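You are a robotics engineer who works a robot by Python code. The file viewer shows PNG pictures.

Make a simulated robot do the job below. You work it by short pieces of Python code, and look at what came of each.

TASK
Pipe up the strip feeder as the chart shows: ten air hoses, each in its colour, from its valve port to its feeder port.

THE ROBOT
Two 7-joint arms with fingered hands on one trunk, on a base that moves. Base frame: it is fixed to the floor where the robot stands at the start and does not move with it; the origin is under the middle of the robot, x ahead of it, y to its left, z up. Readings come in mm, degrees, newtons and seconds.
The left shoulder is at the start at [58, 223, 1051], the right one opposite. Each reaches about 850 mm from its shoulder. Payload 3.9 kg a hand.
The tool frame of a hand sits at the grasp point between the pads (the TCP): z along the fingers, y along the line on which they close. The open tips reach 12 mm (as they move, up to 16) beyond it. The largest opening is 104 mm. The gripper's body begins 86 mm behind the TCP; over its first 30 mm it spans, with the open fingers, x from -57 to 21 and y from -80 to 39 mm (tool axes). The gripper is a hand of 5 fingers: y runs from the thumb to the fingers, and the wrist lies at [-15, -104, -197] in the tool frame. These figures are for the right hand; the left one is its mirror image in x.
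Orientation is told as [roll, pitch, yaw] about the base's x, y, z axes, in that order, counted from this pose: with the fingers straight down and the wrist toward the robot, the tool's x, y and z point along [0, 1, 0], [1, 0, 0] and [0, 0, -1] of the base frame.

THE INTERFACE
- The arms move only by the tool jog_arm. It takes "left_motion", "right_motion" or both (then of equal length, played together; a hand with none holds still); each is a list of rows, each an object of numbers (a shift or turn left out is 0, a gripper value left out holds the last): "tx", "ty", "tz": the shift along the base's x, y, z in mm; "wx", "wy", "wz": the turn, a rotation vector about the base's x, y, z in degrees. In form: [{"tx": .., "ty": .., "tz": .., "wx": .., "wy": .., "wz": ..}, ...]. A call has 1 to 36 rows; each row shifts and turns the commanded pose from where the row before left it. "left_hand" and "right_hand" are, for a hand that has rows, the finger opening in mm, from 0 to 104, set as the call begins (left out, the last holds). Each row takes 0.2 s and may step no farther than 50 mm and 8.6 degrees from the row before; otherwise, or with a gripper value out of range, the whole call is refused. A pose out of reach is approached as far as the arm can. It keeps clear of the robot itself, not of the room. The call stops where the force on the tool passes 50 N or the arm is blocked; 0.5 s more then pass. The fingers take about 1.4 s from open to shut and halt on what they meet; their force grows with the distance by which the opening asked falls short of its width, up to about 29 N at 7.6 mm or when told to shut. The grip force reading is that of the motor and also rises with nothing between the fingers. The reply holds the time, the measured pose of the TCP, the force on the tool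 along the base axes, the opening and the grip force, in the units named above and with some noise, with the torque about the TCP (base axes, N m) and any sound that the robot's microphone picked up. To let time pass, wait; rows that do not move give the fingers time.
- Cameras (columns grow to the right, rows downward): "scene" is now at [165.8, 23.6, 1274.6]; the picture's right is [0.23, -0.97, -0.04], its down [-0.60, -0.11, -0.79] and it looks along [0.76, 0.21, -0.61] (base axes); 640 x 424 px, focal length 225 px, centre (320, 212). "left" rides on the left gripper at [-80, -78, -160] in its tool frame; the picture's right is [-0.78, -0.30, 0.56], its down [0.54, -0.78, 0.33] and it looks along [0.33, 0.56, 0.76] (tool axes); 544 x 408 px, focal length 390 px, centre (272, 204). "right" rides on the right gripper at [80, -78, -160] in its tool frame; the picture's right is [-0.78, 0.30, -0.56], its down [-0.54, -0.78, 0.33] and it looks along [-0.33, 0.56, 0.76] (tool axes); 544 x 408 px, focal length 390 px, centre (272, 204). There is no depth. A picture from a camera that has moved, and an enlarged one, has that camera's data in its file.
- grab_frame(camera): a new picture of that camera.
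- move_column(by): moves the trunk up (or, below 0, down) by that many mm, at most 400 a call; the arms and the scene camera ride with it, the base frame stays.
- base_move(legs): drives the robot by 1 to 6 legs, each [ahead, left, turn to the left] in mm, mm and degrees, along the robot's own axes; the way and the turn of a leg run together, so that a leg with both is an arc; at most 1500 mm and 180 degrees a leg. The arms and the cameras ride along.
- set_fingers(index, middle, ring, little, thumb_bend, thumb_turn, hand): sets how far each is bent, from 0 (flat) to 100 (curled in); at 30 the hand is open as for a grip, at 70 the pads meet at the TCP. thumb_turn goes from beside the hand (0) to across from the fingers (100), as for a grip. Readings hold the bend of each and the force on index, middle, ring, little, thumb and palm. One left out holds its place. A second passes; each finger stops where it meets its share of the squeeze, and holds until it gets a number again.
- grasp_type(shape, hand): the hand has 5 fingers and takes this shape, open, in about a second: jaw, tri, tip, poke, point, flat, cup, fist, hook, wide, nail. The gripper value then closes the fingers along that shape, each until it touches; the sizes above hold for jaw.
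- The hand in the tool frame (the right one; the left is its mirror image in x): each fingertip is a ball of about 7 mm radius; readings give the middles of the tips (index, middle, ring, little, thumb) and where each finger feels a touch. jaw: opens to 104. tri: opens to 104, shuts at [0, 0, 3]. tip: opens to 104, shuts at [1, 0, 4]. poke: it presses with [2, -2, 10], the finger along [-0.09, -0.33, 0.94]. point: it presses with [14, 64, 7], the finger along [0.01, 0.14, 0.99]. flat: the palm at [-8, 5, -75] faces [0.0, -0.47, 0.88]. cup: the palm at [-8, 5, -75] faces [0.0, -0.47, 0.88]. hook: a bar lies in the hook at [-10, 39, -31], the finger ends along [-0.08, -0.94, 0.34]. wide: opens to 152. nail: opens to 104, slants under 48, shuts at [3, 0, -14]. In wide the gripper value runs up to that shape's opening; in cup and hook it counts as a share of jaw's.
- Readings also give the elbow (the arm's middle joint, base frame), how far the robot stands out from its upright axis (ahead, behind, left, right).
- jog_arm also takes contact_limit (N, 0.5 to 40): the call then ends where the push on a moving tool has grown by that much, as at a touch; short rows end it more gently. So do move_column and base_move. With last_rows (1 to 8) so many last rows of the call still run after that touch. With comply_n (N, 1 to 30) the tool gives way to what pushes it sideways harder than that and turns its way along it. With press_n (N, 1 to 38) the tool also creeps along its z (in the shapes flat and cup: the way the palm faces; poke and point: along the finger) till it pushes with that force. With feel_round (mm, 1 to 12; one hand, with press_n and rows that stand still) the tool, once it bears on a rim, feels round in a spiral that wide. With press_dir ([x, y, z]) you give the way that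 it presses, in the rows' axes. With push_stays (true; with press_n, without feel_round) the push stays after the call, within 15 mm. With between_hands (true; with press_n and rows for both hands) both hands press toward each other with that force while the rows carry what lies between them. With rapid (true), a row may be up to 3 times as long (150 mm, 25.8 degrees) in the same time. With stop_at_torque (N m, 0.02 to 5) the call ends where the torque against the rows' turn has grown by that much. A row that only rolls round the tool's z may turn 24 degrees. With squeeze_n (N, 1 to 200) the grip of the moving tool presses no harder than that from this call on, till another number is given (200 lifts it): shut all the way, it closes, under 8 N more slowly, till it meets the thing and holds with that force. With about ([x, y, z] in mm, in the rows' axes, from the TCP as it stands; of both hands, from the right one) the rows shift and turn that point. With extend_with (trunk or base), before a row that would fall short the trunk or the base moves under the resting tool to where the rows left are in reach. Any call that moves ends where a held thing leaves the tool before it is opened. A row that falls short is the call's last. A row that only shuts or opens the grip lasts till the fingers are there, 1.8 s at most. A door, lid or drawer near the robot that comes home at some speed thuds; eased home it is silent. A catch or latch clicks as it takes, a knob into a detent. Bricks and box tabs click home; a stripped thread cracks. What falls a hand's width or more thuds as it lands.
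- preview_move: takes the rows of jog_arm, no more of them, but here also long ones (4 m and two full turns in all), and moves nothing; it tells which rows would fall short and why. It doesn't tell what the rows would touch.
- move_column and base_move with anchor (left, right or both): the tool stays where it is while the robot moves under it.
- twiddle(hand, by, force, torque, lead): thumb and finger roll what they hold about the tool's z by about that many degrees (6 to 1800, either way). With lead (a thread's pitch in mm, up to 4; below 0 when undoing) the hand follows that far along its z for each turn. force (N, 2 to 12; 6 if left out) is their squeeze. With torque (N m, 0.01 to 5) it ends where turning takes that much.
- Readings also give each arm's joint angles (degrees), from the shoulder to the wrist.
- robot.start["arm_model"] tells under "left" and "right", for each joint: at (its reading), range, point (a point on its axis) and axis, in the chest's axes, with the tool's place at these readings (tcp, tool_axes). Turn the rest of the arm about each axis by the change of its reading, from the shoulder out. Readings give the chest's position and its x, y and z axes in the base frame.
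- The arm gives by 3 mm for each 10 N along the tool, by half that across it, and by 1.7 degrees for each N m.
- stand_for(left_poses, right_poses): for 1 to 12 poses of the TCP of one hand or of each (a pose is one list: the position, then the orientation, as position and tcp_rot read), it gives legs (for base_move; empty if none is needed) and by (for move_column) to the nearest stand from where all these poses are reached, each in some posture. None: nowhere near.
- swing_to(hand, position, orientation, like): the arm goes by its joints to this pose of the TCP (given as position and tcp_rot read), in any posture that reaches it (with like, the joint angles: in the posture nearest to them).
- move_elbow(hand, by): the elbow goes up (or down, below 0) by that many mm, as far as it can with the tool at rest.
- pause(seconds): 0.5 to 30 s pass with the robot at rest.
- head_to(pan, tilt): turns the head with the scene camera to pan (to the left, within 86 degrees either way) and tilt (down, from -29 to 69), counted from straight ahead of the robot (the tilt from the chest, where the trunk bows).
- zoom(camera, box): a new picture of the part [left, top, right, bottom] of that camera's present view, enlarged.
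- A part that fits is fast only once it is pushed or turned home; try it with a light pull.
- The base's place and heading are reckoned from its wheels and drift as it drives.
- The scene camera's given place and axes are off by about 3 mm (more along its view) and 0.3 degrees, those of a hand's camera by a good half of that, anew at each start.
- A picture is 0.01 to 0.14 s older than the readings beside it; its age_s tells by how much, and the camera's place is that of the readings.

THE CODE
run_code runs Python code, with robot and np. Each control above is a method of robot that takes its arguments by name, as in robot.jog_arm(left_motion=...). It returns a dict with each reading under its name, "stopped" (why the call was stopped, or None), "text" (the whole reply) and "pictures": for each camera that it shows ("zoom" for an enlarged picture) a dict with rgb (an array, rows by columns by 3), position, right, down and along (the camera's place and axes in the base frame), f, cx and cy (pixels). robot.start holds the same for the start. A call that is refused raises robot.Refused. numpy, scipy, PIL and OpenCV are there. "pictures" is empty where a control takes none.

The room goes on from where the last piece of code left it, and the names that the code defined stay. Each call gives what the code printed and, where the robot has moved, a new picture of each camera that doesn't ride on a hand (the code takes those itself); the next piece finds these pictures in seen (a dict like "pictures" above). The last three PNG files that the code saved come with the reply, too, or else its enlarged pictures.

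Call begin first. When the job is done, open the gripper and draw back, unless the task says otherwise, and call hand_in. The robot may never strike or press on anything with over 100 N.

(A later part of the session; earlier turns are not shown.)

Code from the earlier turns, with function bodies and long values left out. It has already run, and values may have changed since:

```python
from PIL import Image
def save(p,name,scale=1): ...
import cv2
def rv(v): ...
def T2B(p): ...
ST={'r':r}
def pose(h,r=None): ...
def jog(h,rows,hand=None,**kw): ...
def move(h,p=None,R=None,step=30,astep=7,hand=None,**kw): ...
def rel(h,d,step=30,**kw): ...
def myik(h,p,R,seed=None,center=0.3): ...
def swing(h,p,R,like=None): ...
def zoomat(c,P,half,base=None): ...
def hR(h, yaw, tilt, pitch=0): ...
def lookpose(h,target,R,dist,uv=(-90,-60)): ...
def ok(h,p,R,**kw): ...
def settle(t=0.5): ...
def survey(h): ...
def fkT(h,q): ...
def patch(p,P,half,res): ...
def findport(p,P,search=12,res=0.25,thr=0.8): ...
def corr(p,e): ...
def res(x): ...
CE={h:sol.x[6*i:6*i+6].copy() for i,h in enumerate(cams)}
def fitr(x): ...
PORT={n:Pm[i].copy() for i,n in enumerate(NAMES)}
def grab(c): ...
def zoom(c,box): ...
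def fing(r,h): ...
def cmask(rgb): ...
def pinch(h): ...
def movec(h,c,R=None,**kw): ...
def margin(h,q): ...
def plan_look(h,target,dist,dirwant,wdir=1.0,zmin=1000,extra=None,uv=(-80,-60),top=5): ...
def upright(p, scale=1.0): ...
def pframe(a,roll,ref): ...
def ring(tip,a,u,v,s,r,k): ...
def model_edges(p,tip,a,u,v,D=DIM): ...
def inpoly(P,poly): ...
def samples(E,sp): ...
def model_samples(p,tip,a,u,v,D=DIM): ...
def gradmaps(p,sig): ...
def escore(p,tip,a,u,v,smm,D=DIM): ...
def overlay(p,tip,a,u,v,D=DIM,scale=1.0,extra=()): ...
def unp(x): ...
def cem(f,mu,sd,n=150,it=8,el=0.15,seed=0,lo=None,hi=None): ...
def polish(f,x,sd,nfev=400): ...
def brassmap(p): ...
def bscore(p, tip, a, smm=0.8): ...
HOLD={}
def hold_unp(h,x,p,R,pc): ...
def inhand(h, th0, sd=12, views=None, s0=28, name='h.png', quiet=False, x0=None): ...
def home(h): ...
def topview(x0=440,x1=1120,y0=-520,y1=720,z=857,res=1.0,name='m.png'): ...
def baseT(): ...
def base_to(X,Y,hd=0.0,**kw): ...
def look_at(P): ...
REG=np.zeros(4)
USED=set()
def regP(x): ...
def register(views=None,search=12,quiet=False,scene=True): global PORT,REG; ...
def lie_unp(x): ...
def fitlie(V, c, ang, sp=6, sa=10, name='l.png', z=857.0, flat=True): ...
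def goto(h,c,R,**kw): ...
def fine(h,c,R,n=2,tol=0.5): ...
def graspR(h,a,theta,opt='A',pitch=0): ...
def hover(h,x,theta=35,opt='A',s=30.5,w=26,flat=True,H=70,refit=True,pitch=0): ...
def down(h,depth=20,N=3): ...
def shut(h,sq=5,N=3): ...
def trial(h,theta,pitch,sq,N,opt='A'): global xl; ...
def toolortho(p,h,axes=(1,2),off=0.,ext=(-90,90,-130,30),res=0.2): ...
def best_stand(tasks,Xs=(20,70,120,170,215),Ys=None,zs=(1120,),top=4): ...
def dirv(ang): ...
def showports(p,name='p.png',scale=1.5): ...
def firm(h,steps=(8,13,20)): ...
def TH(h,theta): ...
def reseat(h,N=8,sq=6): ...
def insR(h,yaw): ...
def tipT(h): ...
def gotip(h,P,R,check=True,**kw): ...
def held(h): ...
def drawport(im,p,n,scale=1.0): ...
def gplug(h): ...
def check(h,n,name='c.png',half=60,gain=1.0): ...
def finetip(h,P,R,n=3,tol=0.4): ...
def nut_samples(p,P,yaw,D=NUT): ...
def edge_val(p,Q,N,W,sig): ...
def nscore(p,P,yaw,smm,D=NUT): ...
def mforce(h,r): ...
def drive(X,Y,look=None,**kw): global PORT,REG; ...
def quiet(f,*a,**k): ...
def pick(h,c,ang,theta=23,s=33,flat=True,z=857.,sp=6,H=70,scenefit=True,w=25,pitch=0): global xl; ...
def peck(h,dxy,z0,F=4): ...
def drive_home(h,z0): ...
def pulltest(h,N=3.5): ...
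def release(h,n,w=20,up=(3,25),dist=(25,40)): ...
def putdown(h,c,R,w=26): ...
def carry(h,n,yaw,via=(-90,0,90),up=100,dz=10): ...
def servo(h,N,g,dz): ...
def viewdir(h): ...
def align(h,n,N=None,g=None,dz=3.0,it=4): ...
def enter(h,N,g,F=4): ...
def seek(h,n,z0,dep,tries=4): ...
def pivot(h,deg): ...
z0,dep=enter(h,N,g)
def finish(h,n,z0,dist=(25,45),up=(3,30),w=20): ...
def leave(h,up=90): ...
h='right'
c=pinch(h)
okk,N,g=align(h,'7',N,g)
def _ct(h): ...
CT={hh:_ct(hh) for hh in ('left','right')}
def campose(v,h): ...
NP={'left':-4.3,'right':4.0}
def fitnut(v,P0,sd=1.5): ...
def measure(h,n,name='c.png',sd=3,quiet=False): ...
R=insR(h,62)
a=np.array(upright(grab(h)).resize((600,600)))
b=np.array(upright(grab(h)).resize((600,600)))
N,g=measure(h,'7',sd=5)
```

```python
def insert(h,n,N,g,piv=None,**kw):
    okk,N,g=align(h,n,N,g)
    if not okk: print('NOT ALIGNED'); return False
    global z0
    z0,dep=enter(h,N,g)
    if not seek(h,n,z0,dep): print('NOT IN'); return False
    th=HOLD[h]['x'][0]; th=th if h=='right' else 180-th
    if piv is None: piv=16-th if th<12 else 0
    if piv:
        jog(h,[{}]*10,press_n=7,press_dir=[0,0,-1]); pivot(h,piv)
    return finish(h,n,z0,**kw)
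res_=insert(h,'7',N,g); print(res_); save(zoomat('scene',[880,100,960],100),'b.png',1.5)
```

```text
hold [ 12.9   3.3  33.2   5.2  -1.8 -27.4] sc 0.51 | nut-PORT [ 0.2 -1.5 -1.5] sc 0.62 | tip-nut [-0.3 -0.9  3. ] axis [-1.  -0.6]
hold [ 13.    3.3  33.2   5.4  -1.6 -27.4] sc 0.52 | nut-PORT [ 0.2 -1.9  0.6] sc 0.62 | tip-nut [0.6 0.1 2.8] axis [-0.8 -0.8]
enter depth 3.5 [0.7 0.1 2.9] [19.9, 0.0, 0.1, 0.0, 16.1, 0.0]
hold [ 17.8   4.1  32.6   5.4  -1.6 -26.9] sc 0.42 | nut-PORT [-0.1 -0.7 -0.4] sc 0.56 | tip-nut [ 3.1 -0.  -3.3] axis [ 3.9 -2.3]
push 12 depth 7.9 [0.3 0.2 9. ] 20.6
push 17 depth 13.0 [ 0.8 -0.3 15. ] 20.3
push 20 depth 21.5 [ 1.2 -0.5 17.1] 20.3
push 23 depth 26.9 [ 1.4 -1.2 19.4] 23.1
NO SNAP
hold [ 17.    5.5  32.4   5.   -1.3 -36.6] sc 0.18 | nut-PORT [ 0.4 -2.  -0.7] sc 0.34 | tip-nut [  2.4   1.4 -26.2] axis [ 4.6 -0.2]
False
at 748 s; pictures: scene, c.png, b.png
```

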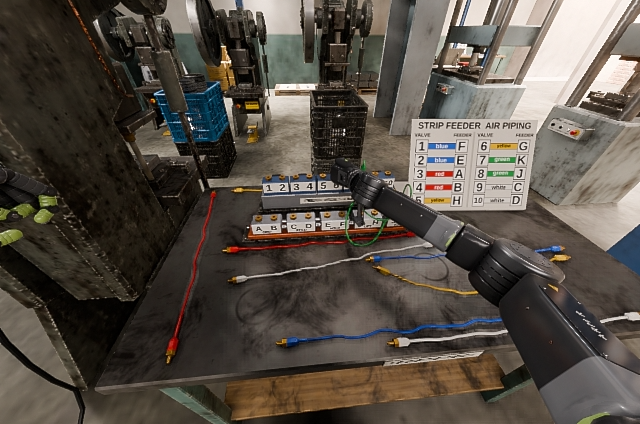

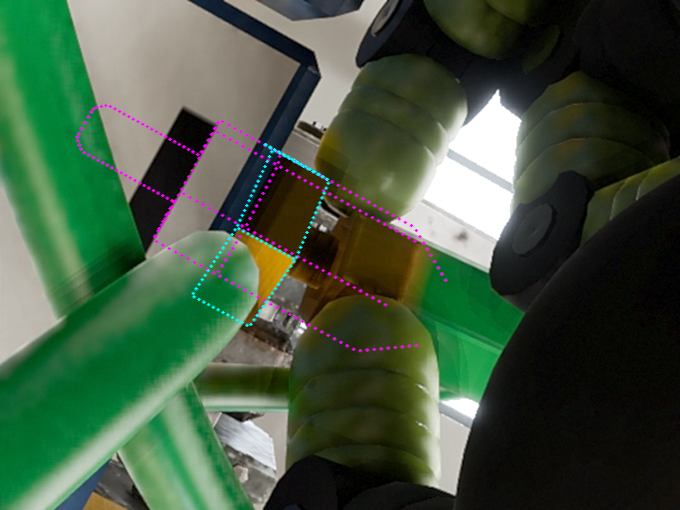

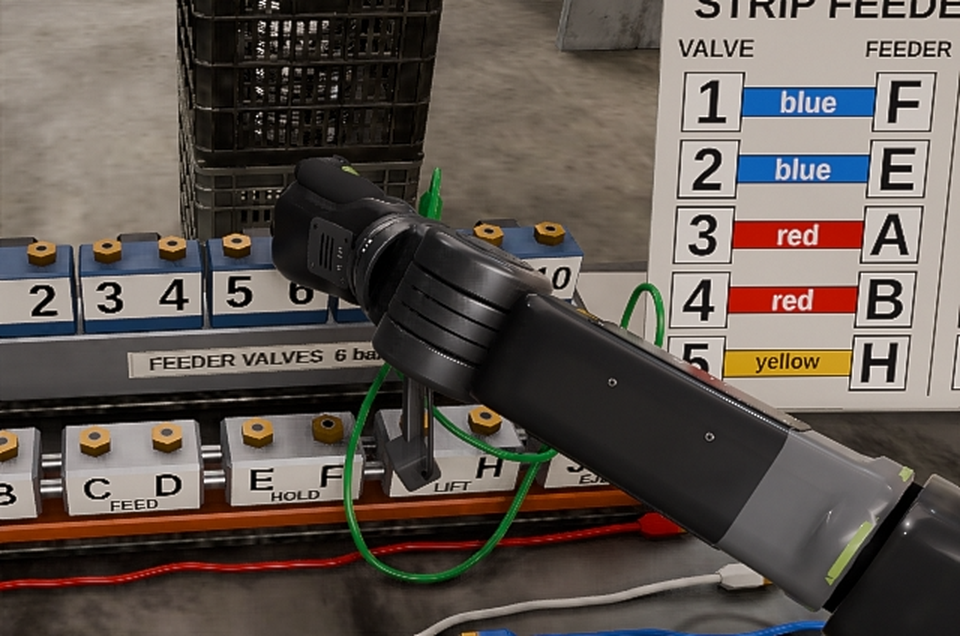

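```python
def ease(h):
    for i in range(12):
        F=mforce(h,ST['r'])[2]
        if F<1.5: break
        d=4 if F>6 else 1.5; jog(h,[dict(tz=d/2),dict(tz=d/2),{},{},{}])
    print('eased',mforce(h,ST['r']))
def pinchcam(h,v=None):
    v=v or grab(h); p,R=campose(v,h); return p+R@HOLD[h]['pc']
ease(h); r=jog(h,[{}]*6,hand=20); fing(r,h); print(pinchcam(h)-PORT['7'])
dz=(PORT['7'][2]-9+37)-pinchcam(h)[2]; print(dz)
r=rel(h,[0,0,dz],step=3); settle(1); print(pinchcam(h)-PORT['7']); fing(ST['r'],h)
v=zoomat(h,PORT['7']+[0,0,15],82); Image.fromarray((255*(v['rgb']/255.)**0.7).astype(np.uint8)).save('a.png')
```

```text
eased [-2.  -0.6  0.7]
w 20.9 F 0.1 ff [0.1, 0.0, 0.0, 0.0, 0.0, 0.0] tcp [977.6 154.9 978.1] f [-0.4  0.9  1.8]
   idx [2.9, 16.9, -13.3] at [973.6 176.2 977.1]
   thb [2.8, -17.9, -14.6] at [956.1 146.2 980.1]
[-3.4  3.9  8.2]
19.796811719904554
[-3.6  3.6 26.3]
w 20.2 F 0.0 ff [0.0, 0.0, 0.1, 0.0, 0.0, 0.0] tcp [978.9 153.7 997.6] f [-0.5  0.5  0.3]
   idx [2.9, 16.9, -13.3] at [974.9 175.  996.5]
   thb [2.6, -17.9, -15.5] at [956.7 145.5 999.9]
at 759 s; pictures: scene, a.png
```

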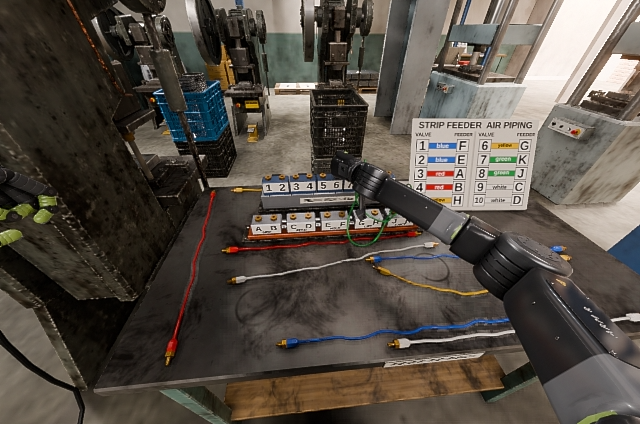

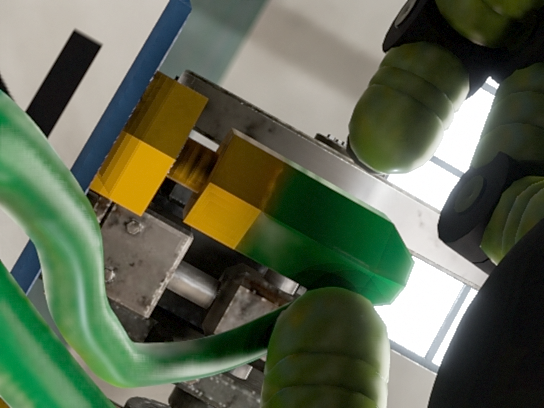

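```python
def drive_home(h,z0,n=None,Fs=(12,17,20,23),maxdep=21):
    snap=False
    for F in Fs:
        for k in range(2):
            r=jog(h,[{}]*7,hand=0,squeeze_n=29,press_n=F,press_dir=[0,0,-1]); snap=snap or ('snap' in str(r.get('heard','')))
            dep=z0-pose(h)[0][2]
            if snap or r['stopped'] or not held(h) or dep>maxdep: break
        print('push',F,'depth',round(dep,1),mforce(h,r),r[h+'_finger forces'][0],r[h+'_finger forces'][4])
        if snap or r['stopped'] or not held(h) or dep>maxdep: break
    if snap: jog(h,[{}]*5,press_n=16,press_dir=[0,0,-1])
    return snap
e=PORT['7']+[0,-1,0]-pinchcam(h); rel(h,[e[0]*0.8,e[1]*0.8,0]); settle()
r=jog(h,[{}]*8,hand=0,squeeze_n=29); fing(r,h)
z0=pose(h)[0][2]+9
print(finish(h,'7',z0)); save(zoomat('scene',[880,100,960],100),'b.png',1.5)
```

```text
w 8.6 F 4.7 ff [8.6, 0.0, 0.0, 0.0, 2.8, 0.0] tcp [981.5 151.1 998.4] f [-1.9  3.4  0.7]
   idx [4.7, 10.9, -14.0] at [973.6 167.5 996.2] touch [3.0, 7.5, -10.6] d [ 1.7 -4.7  1.1]
   thb [2.0, -13.9, -13.9] at [ 962.6  145.5 1000.7] touch [2.0, -9.3, -12.3] d [ 3.5  3.3 -0.7]
push 12 depth 16.0 [-1.8  2.2  7.7] 10.2 1.0
NO SNAP
hold [  9.9   4.4  28.6   5.1  -0.9 -29. ] sc 0.36 | nut-PORT [-0.2 -0.8 -1.5] sc 0.62 | tip-nut [ 1.4  0.1 -7.2] axis [-2.8  1.9]
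False
at 764 s; pictures: scene, c.png, b.png
```

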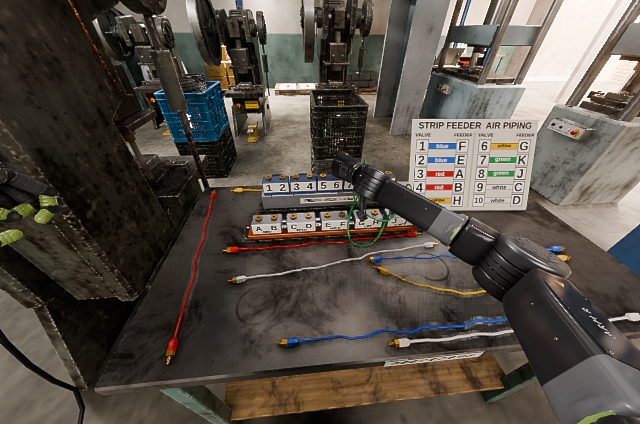

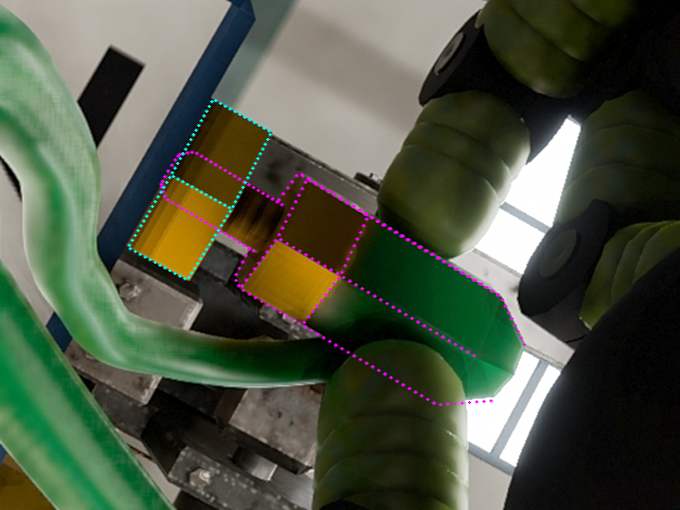

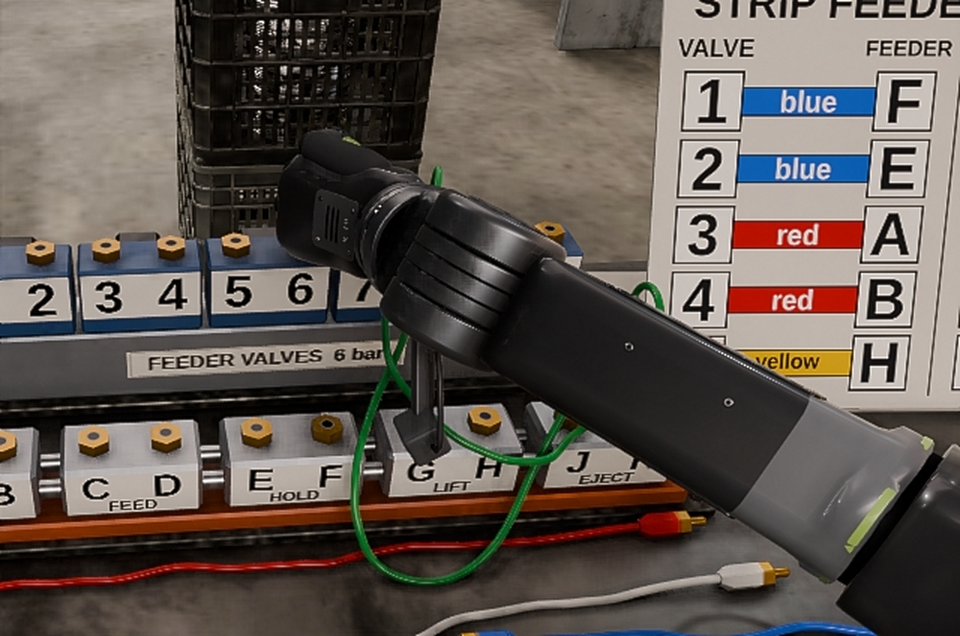

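```python
ease(h); r=jog(h,[{}]*6,hand=20); settle()
e=PORT['7']+[0,-1,-7.5+35]-pinchcam(h); R=pose(h)[1]; print(e)
e=e+R[:,1]*1.8-viewdir(h)*1.0; rel(h,e,step=3); settle(1); print(pinchcam(h)-PORT['7'])
for i in range(4):
    r=jog(h,[{}]*6,hand=0,squeeze_n=29); fing(r,h)
    if r[h+'_gripper_force']>24: break
```

```text
eased [-3.3  2.4  1.5]
[ 0.6 -1.9  4.3]
[ 1.2 -0.4 24.5]
w 5.5 F 28.9 ff [22.3, 0.0, 0.0, 0.1, 22.1, 0.0] tcp [984.9 147.6 996. ] f [ 6.6 -2.6  0.8]
   idx [4.2, 9.4, -14.6] at [975.9 163.  994.6] touch [4.6, 6.2, -17.1] d [-3.7 -1.6  0.4]
   thb [1.4, -11.4, -14.4] at [966.9 144.4 998.8] touch [2.5, -7.6, -16.9] d [-0.6  4.6 -0.8]
at 775 s; pictures: scene
```

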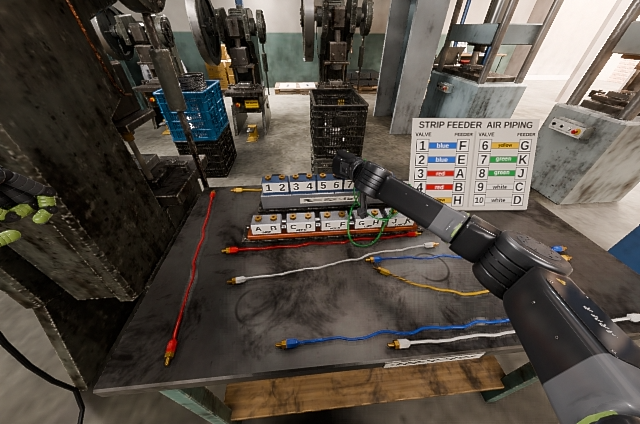

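```python
def relax(h,n=3):
    for i in range(n):
        F=mforce(h,ST['r']); F[2]=0
        if np.linalg.norm(F)<2: break
        d=T2B(F*0.25); r=jog(h,[dict(tx=d[0],ty=d[1]),{},{},{},{}])
    print('relaxed',mforce(h,ST['r']))
relax(h)
z0=pose(h)[0][2]+7.5
print(finish(h,'7',z0)); save(zoomat('scene',[880,100,960],100),'b.png',1.5)
```

```text
relaxed [ 4.  -0.7  2.1]
push 12 depth 7.7 [ 5.5 -1.7 11.5] 23.4 21.6
push 17 depth 9.0 [ 6.9 -2.6 16.6] 22.9 21.3
push 20 depth 11.4 [ 7.7 -2.5 19.6] 23.0 21.2
push 23 depth 12.5 [ 8.8 -2.1 22.9] 22.8 21.5
NO SNAP
hold [ 21.8   3.1  25.6   4.5  -1.1 -27.2] sc 0.30 | nut-PORT [ 0.4 -1.8  0. ] sc 0.61 | tip-nut [13.2 -7.4 -4.7] axis [ 7.5 -4.3]
False
at 791 s; pictures: scene, c.png, b.png
```

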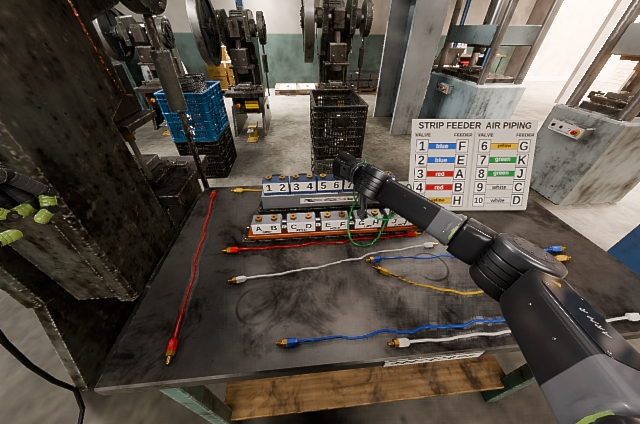

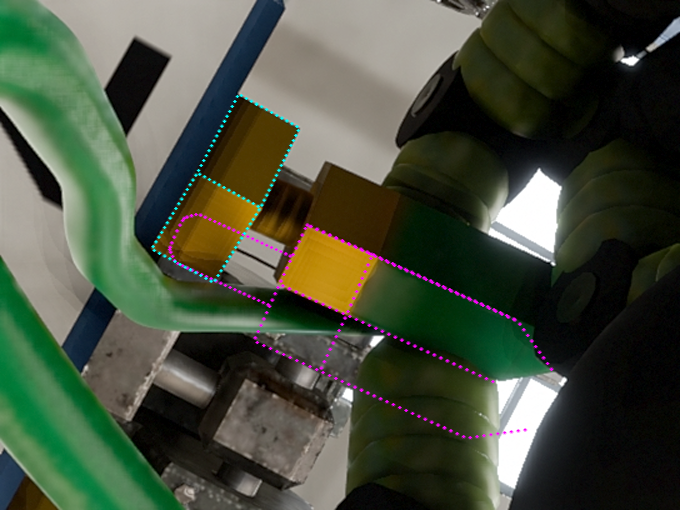

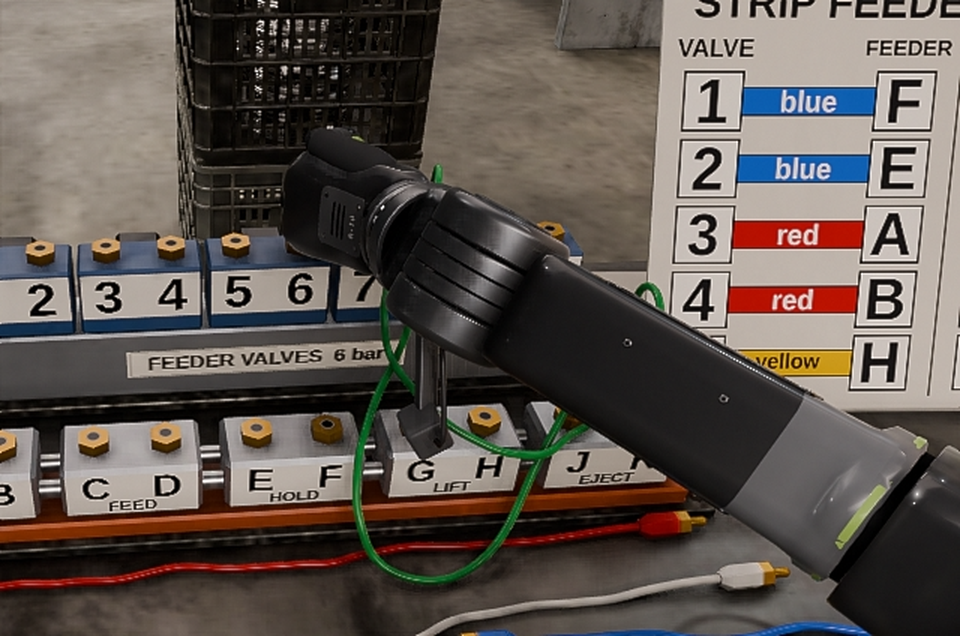

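```python
ease(h); r=jog(h,[{}]*6,hand=20); settle(1)
R=pose(h)[1]; zh=R[:,2].copy(); zh[2]=0; zh/=np.linalg.norm(zh)
tgt=PORT['7']+[0.2,-1.3,-7.5+35]-zh*4.0+R[:,1]*1.5
for i in range(2):
    e=tgt-pinchcam(h); print(e); rel(h,e,step=3); settle(1)
v=zoomat(h,PORT['7']+[0,0,15],82); a=(255*(v['rgb']/255.)**0.7).astype(np.uint8)
for i in range(4):
    r=jog(h,[{}]*6,hand=0,squeeze_n=29); fing(r,h)
    if r[h+'_gripper_force']>24: break
v=zoomat(h,PORT['7']+[0,0,15],82); Image.fromarray(np.hstack([a,(255*(v['rgb']/255.)**0.7).astype(np.uint8)])).save('a.png')
```

```text
eased [ 5.1 -2.4  1.2]
[-7.8  4.5  3.7]
[0.7 0.1 1. ]
w 6.9 F 23.6 ff [21.1, 0.1, 0.0, 0.0, 20.2, 0.0] tcp [977.8 152.4 995. ] f [0.3 1.2 0.2]
   idx [2.9, 10.9, -11.7] at [972.2 167.7 994.1] touch [3.5, 7.4, -8.3] d [ 1.1 -4.7 -1.1]
   thb [2.0, -11.9, -14.7] at [959.2 149.  997.4] touch [-1.0, -6.5, -8.6] d [8.4 1.7 1.1]
w 6.3 F 29.1 ff [27.2, 0.1, 0.0, 0.0, 24.2, 0.0] tcp [978.5 153.4 995.9] f [2. 1. 0.]
   idx [3.8, 11.0, -11.7] at [972.9 168.8 994.2] touch [4.5, 7.0, -8.2] d [ 0.9 -5.1 -1.2]
   thb [2.0, -11.9, -14.7] at [960.  150.  998.2] touch [0.3, -7.6, -9.7] d [6.7 1.3 0.2]
at 808 s; pictures: scene, a.png
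```

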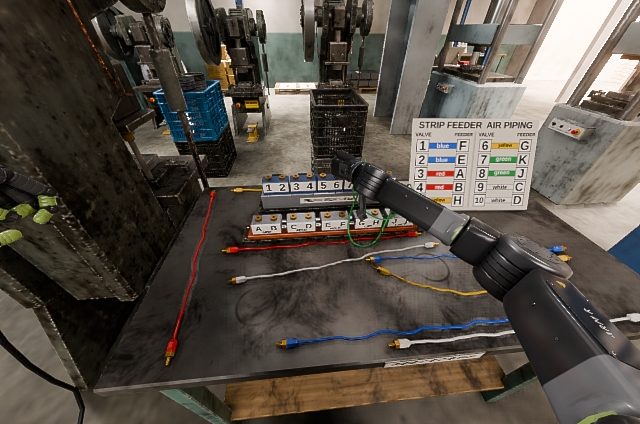

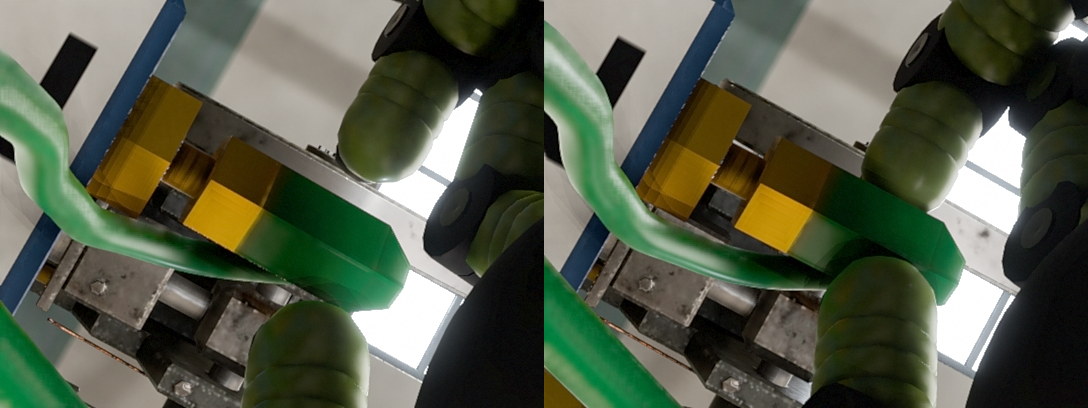

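```python
def drive_home(h,z0,n=None,Fs=(12,17,20,23),maxdep=21):
    snap=False
    for F in Fs:
        for k in range(2):
            Fl=mforce(h,ST['r']); Fl[2]=0; d=T2B(Fl*0.25) if np.linalg.norm(Fl)>1.5 else np.zeros(3)
            r=jog(h,[dict(tx=d[0],ty=d[1])]+[{}]*7,hand=0,squeeze_n=29,press_n=F,press_dir=[0,0,-1]); snap=snap or ('snap' in str(r.get('heard','')))
            dep=z0-pose(h)[0][2]
            if snap or r['stopped'] or not held(h) or dep>maxdep: break
        print('push',F,'depth',round(dep,1),mforce(h,r),r[h+'_finger forces'][0],r[h+'_finger forces'][4])
        if snap or r['stopped'] or not held(h) or dep>maxdep: break
    if snap: jog(h,[{}]*5,press_n=16,press_dir=[0,0,-1])
    return snap
z0=pose(h)[0][2]+8
print(finish(h,'7',z0)); save(zoomat('scene',[880,100,960],100),'b.png',1.5)
```

```text
push 12 depth 9.7 [ 0.2  0.9 11.8] 28.4 27.5
push 17 depth 11.1 [ 1.2  0.7 16.9] 29.1 28.9
push 20 depth 11.7 [-0.2  0.3 19.5] 29.1 30.7
push 23 depth 15.1 [ 0.3  0.2 22.6] 29.1 30.8
NO SNAP
hold [ 23.1   3.7  27.7   4.8  -0.9 -26.7] sc 0.40 | nut-PORT [ 0.1 -1.7 -0.4] sc 0.43 | tip-nut [ 3.7 -0.2 -6.8] axis [ 9.4 -4.3]
False
at 823 s; pictures: scene, c.png, b.png
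```

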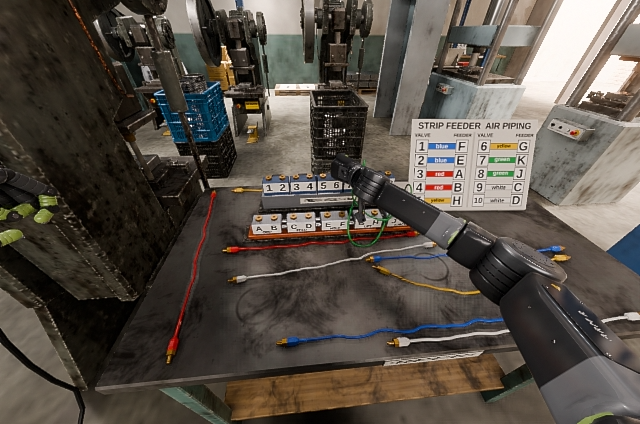

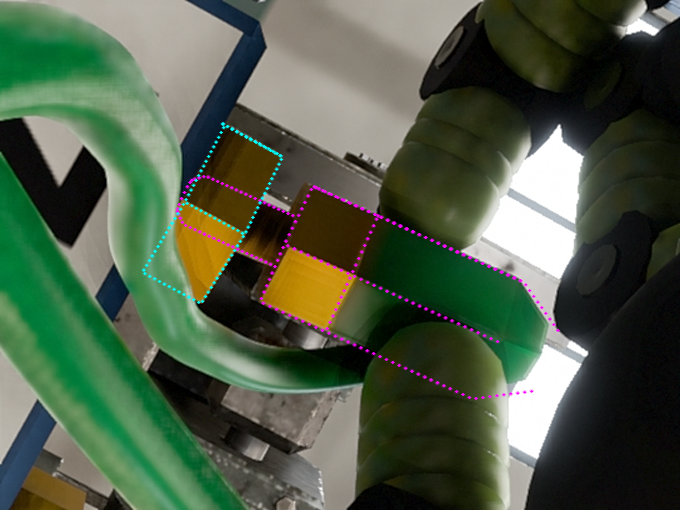

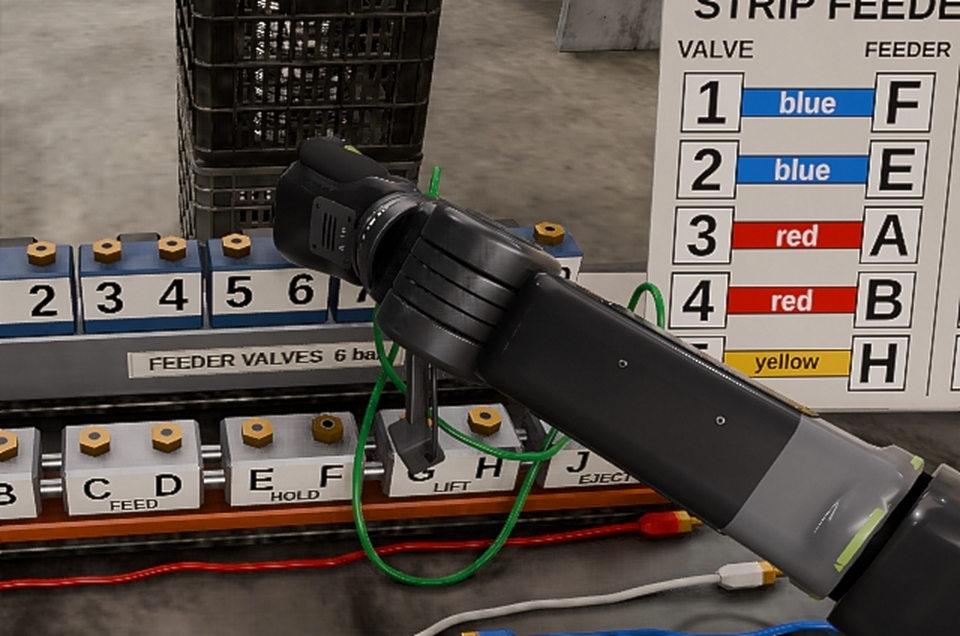

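```python
ease(h); r=jog(h,[{}]*6,hand=22); settle(1)
rel(h,-zh*30+[0,0,8],step=6,contact_limit=6); settle()
o=plan_look('left',PORT['7']+[0,0,15],430,[0.35,-0.9,-0.3],wdir=2,zmin=1020)
for x in o[:3]: print(round(x[0]),x[1:5],x[6].round(),ok('left',x[4],x[5]))
```

```text
eased [-1.   2.3  0.2]
-13 (120, -60, 0, array([ 941.1,  381.5, 1115.2])) [  95.    7.  -33.   26.   93.  -76. -130.] (True, 'every row is in reach')
-10 (105, -60, 15, array([ 938.9,  394.5, 1088.9])) [  87.   10.  -28.   34.   94.  -74. -126.] (True, 'every row is in reach')
-2 (60, 15, 30, array([ 898.3,  401.7, 1040.9])) [ 82.  14. -32.  40.  93. -70. -41.] (True, 'every row is in reach')
at 836 s; pictures: scene
```

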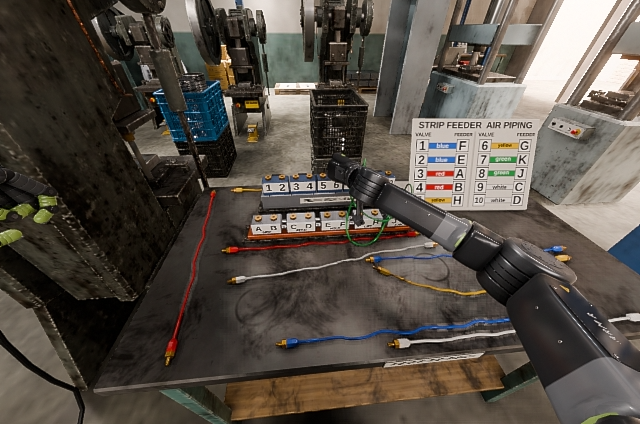

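```python
x=o[1]; move('left',x[4],x[5]); settle(1)
vl=zoomat('left',PORT['7']+[0,0,15],46); vr=zoomat('right',PORT['7']+[0,0,15],70)
def brighten(im,gm=0.7): return (255*(np.asarray(im)/255.)**gm).astype(np.uint8)
Image.fromarray(np.hstack([brighten(upright(vl).resize((700,700))),brighten(upright(vr).resize((700,700)))])).save('a.png')
def fitstand(V,n,d0=7):
    N=PORT[n]
    def unp(x):
        a=np.array([x[2]/57.3,x[3]/57.3,-1]); a/=np.linalg.norm(a); return (N+[x[0],x[1],0]+a*x[4],)+pframe(a,x[5],np.array([1,0,0.]))
    def f(x,s): return -np.mean([escore(v,*unp(x),s) for v in V])+0.002*((x[0]/1.5)**2+(x[1]/1.5)**2)
    _,x=cem(lambda x:f(x,0.6),[0,0,0,0,d0,0],[1,1,5,5,2,20],n=100,it=6); s,x=polish(lambda x:f(x,0.25),x,[.5,.5,2,2,.5,5],400); print('stand',x,round(-s,2)); return unp(x)
gg=fitstand([vl,vr],'7'); Image.fromarray(np.hstack([overlay(v,*gg) for v in (vl,vr)])).save('b.png')
```

```text
stand [ 0.1  0.5 -2.1  3.8  8.8 27.9] 0.26
at 841 s; pictures: scene, a.png, b.png
```

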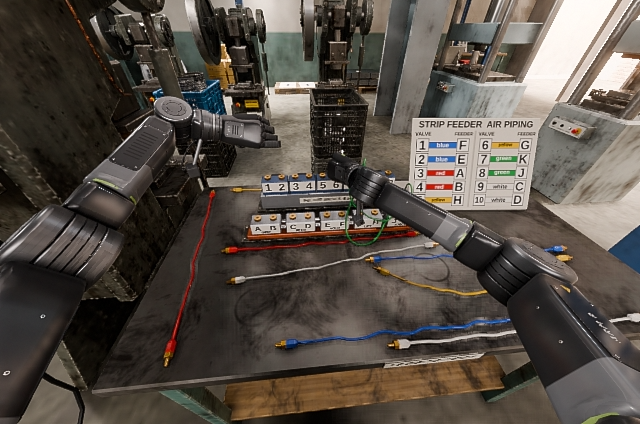

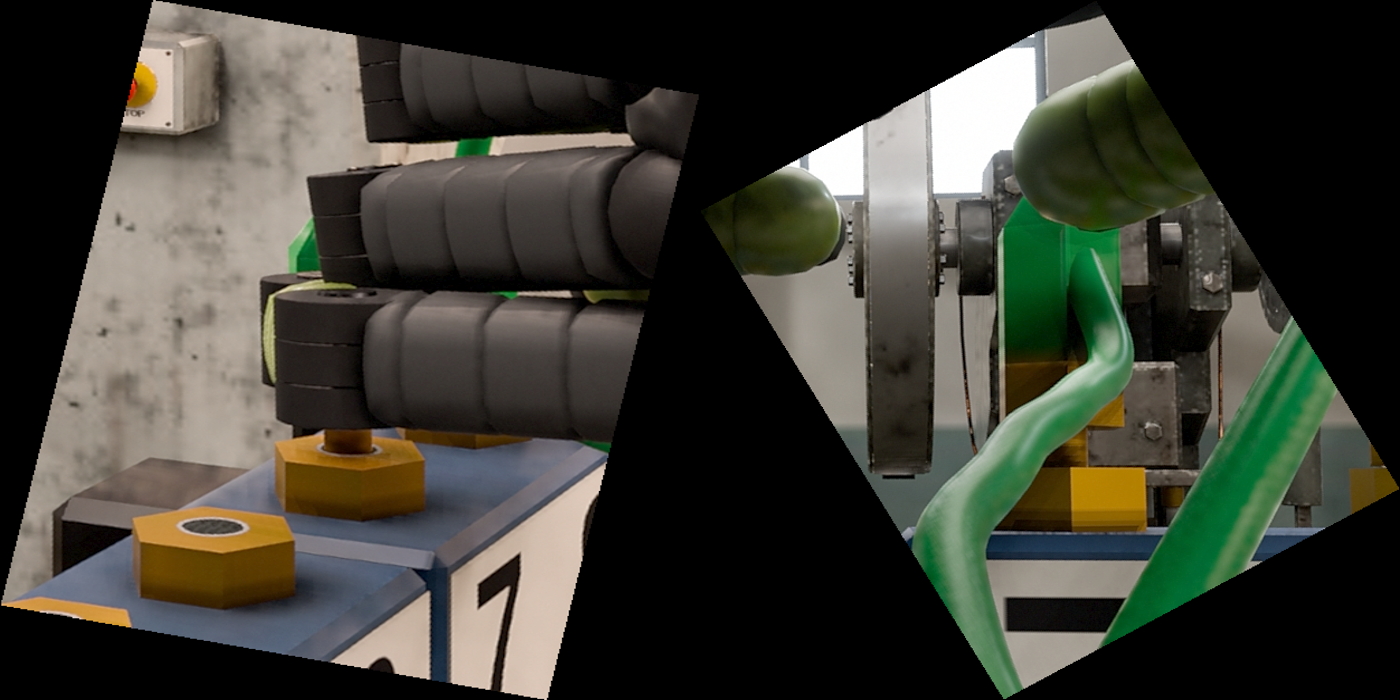

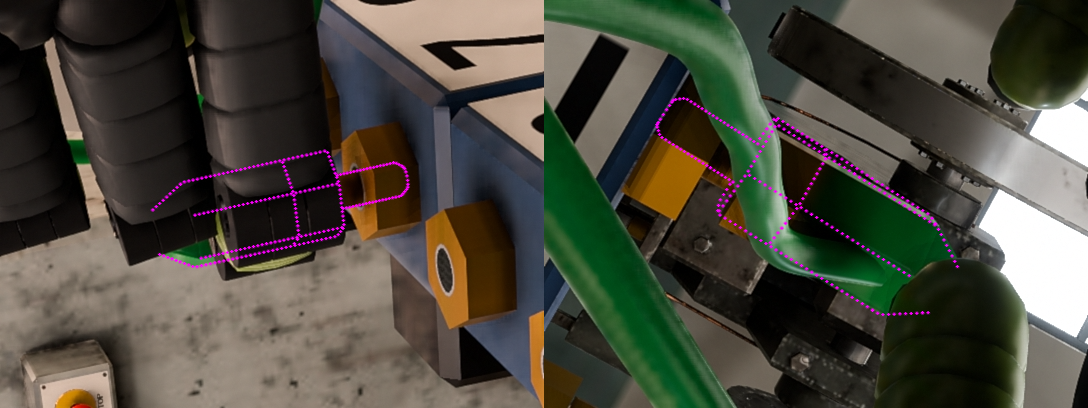

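```python
rel(h,-zh*55+[0,0,25],step=8,contact_limit=5); settle(1)
vl=zoomat('left',PORT['7']+[0,0,15],55); vr=zoomat('right',PORT['7']+[0,0,15],70)
Image.fromarray(np.hstack([brighten(upright(vl).resize((700,700))),brighten(upright(vr).resize((700,700)))])).save('a.png')
gg=fitstand([vl,vr],'7')
```

```text
stand [  0.3  -0.5  -1.9   1.9   8.6 -29.7] 0.37
at 846 s; pictures: scene, a.png
```

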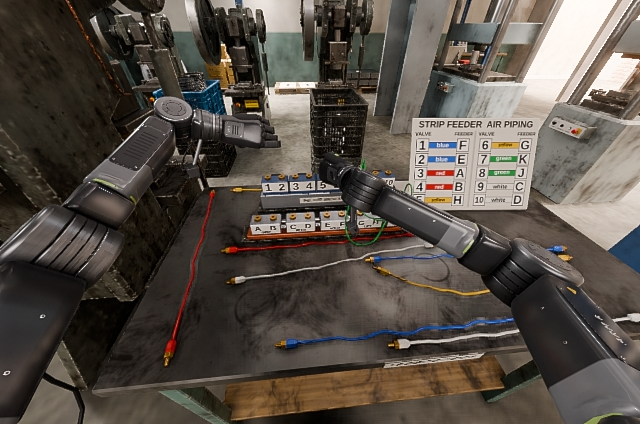

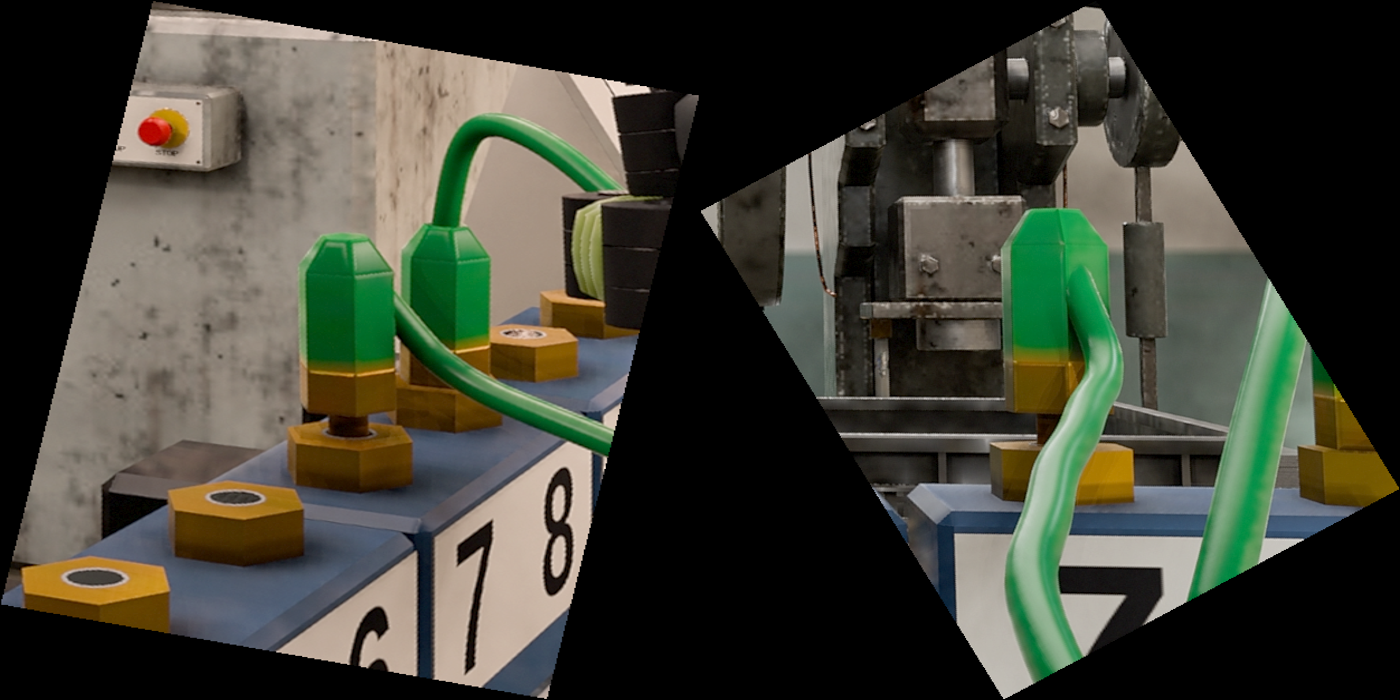

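```python
def toppush(h,n,top,R=None,Fs=(10,16,20,24,28)):
    r=jog(h,[{}]*8,hand=0,squeeze_n=20); R=pose(h)[1] if R is None else R
    T=np.array(r[h+'_fingertips']); pc=(T[0]+T[4])/2; HOLD[h]['pc']=pc
    for tgt,st in ((top+[0,0,30],10),(top+[0,0,13],5)):
        e=tgt-pinchcam(h); rel(h,e,step=st,contact_limit=6); settle(1)
    e=top+[0,0,11]-pinchcam(h); rel(h,e,step=3); settle(1); print(pinchcam(h)-top)
top=gg[0]-45*gg[1]; print(top-PORT['7'])
toppush(h,'7',top)
vl=zoomat('left',PORT['7']+[0,0,25],55); vr=zoomat('right',PORT['7']+[0,0,25],70)
Image.fromarray(np.hstack([brighten(upright(vl).resize((600,600))),brighten(upright(vr).resize((600,600)))])).save('a.png')
```

```text
[ 1.6 -1.7 36.4]
[-2.   0.2 11.5]
at 859 s; pictures: scene, a.png
```

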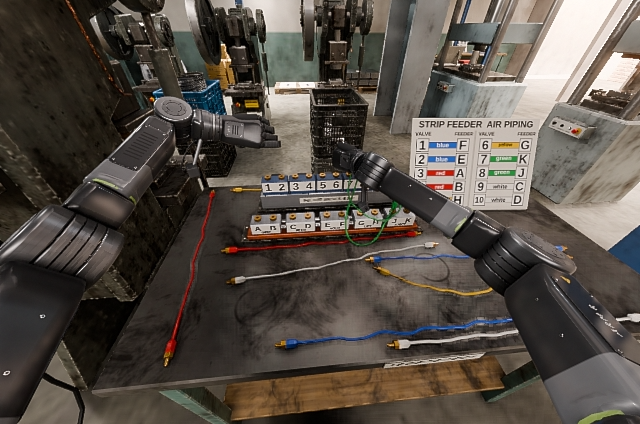

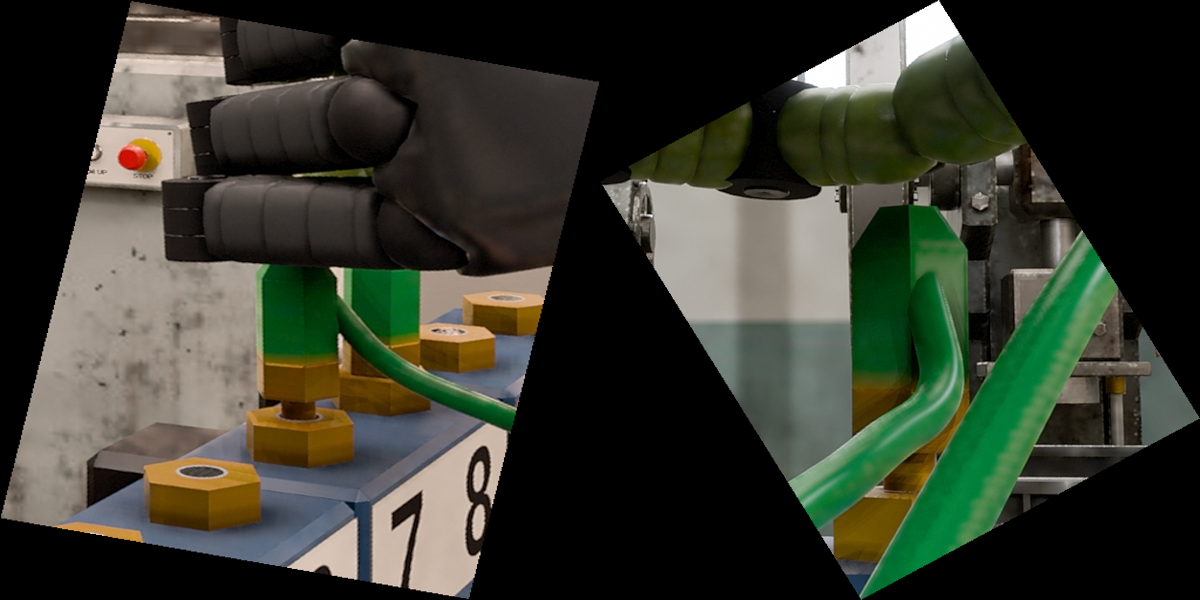

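```python
R=pose(h)[1]; rel(h,-R[:,1]*3.5+zh*1.0); settle()
zs=pose(h)[0][2]; snap=False
for F in (5,10,15,19,23,27):
    r=jog(h,[{}]*10,press_n=F,press_dir=[0,0,-1]); snap='snap' in str(r.get('heard',''))
    print(F,round(zs-pose(h)[0][2],1),mforce(h,r),r[h+'_finger forces'])
    if snap or r['stopped'] or zs-pose(h)[0][2]>16: break
vl=zoomat('left',PORT['7']+[0,0,25],55); vr=zoomat('right',PORT['7']+[0,0,25],70)
Image.fromarray(np.hstack([brighten(upright(vl).resize((600,600))),brighten(upright(vr).resize((600,600)))])).save('a.png')
```

```text
5 5.3 [-0.  -0.1  3.4] [0.1, 0.0, 0.0, 0.1, 0.1, 0.1]
10 5.7 [ 0.1 -0.   9. ] [0.0, 0.0, 0.1, 0.0, 0.1, 0.0]
SOUND heard snap
15 10.8 [ 0.1 -0.1 12. ] [0.1, 0.0, 0.1, 0.1, 0.1, 0.1]
at 866 s; pictures: scene, a.png
```

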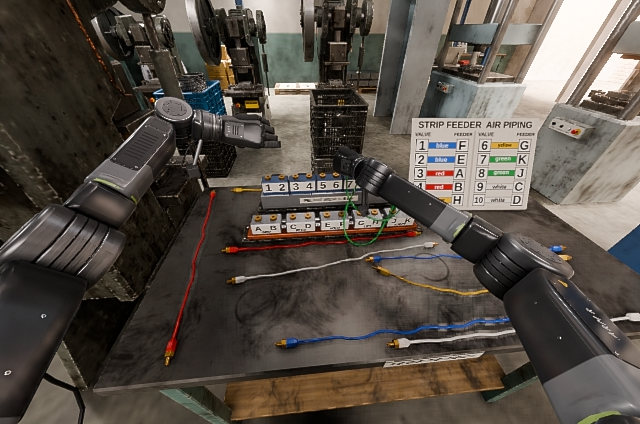

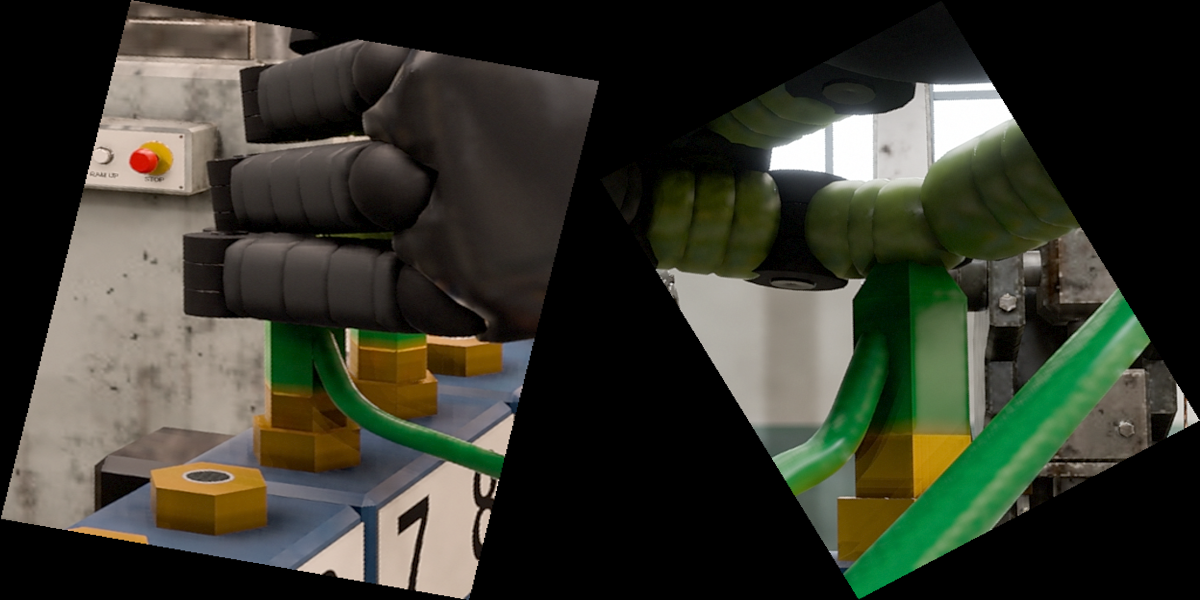

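```python
USED.add('7')
rel(h,[0,0,25],step=5); home('left')
r=rel(h,[-40,50,35],step=10,contact_limit=5); r=rel(h,[-50,50,40],step=12,contact_limit=5); jog(h,[{}]*4,hand=25)
a=brighten(upright(grab(h)).resize((500,500))); Image.fromarray(a).save('a.png')
goto(h,[700,150,1130],hR(h,30,-15)); home(h)
save(zoomat('scene',[860,180,940],110),'b.png',2)
```

```text
at 887 s; pictures: scene, a.png, b.png
```

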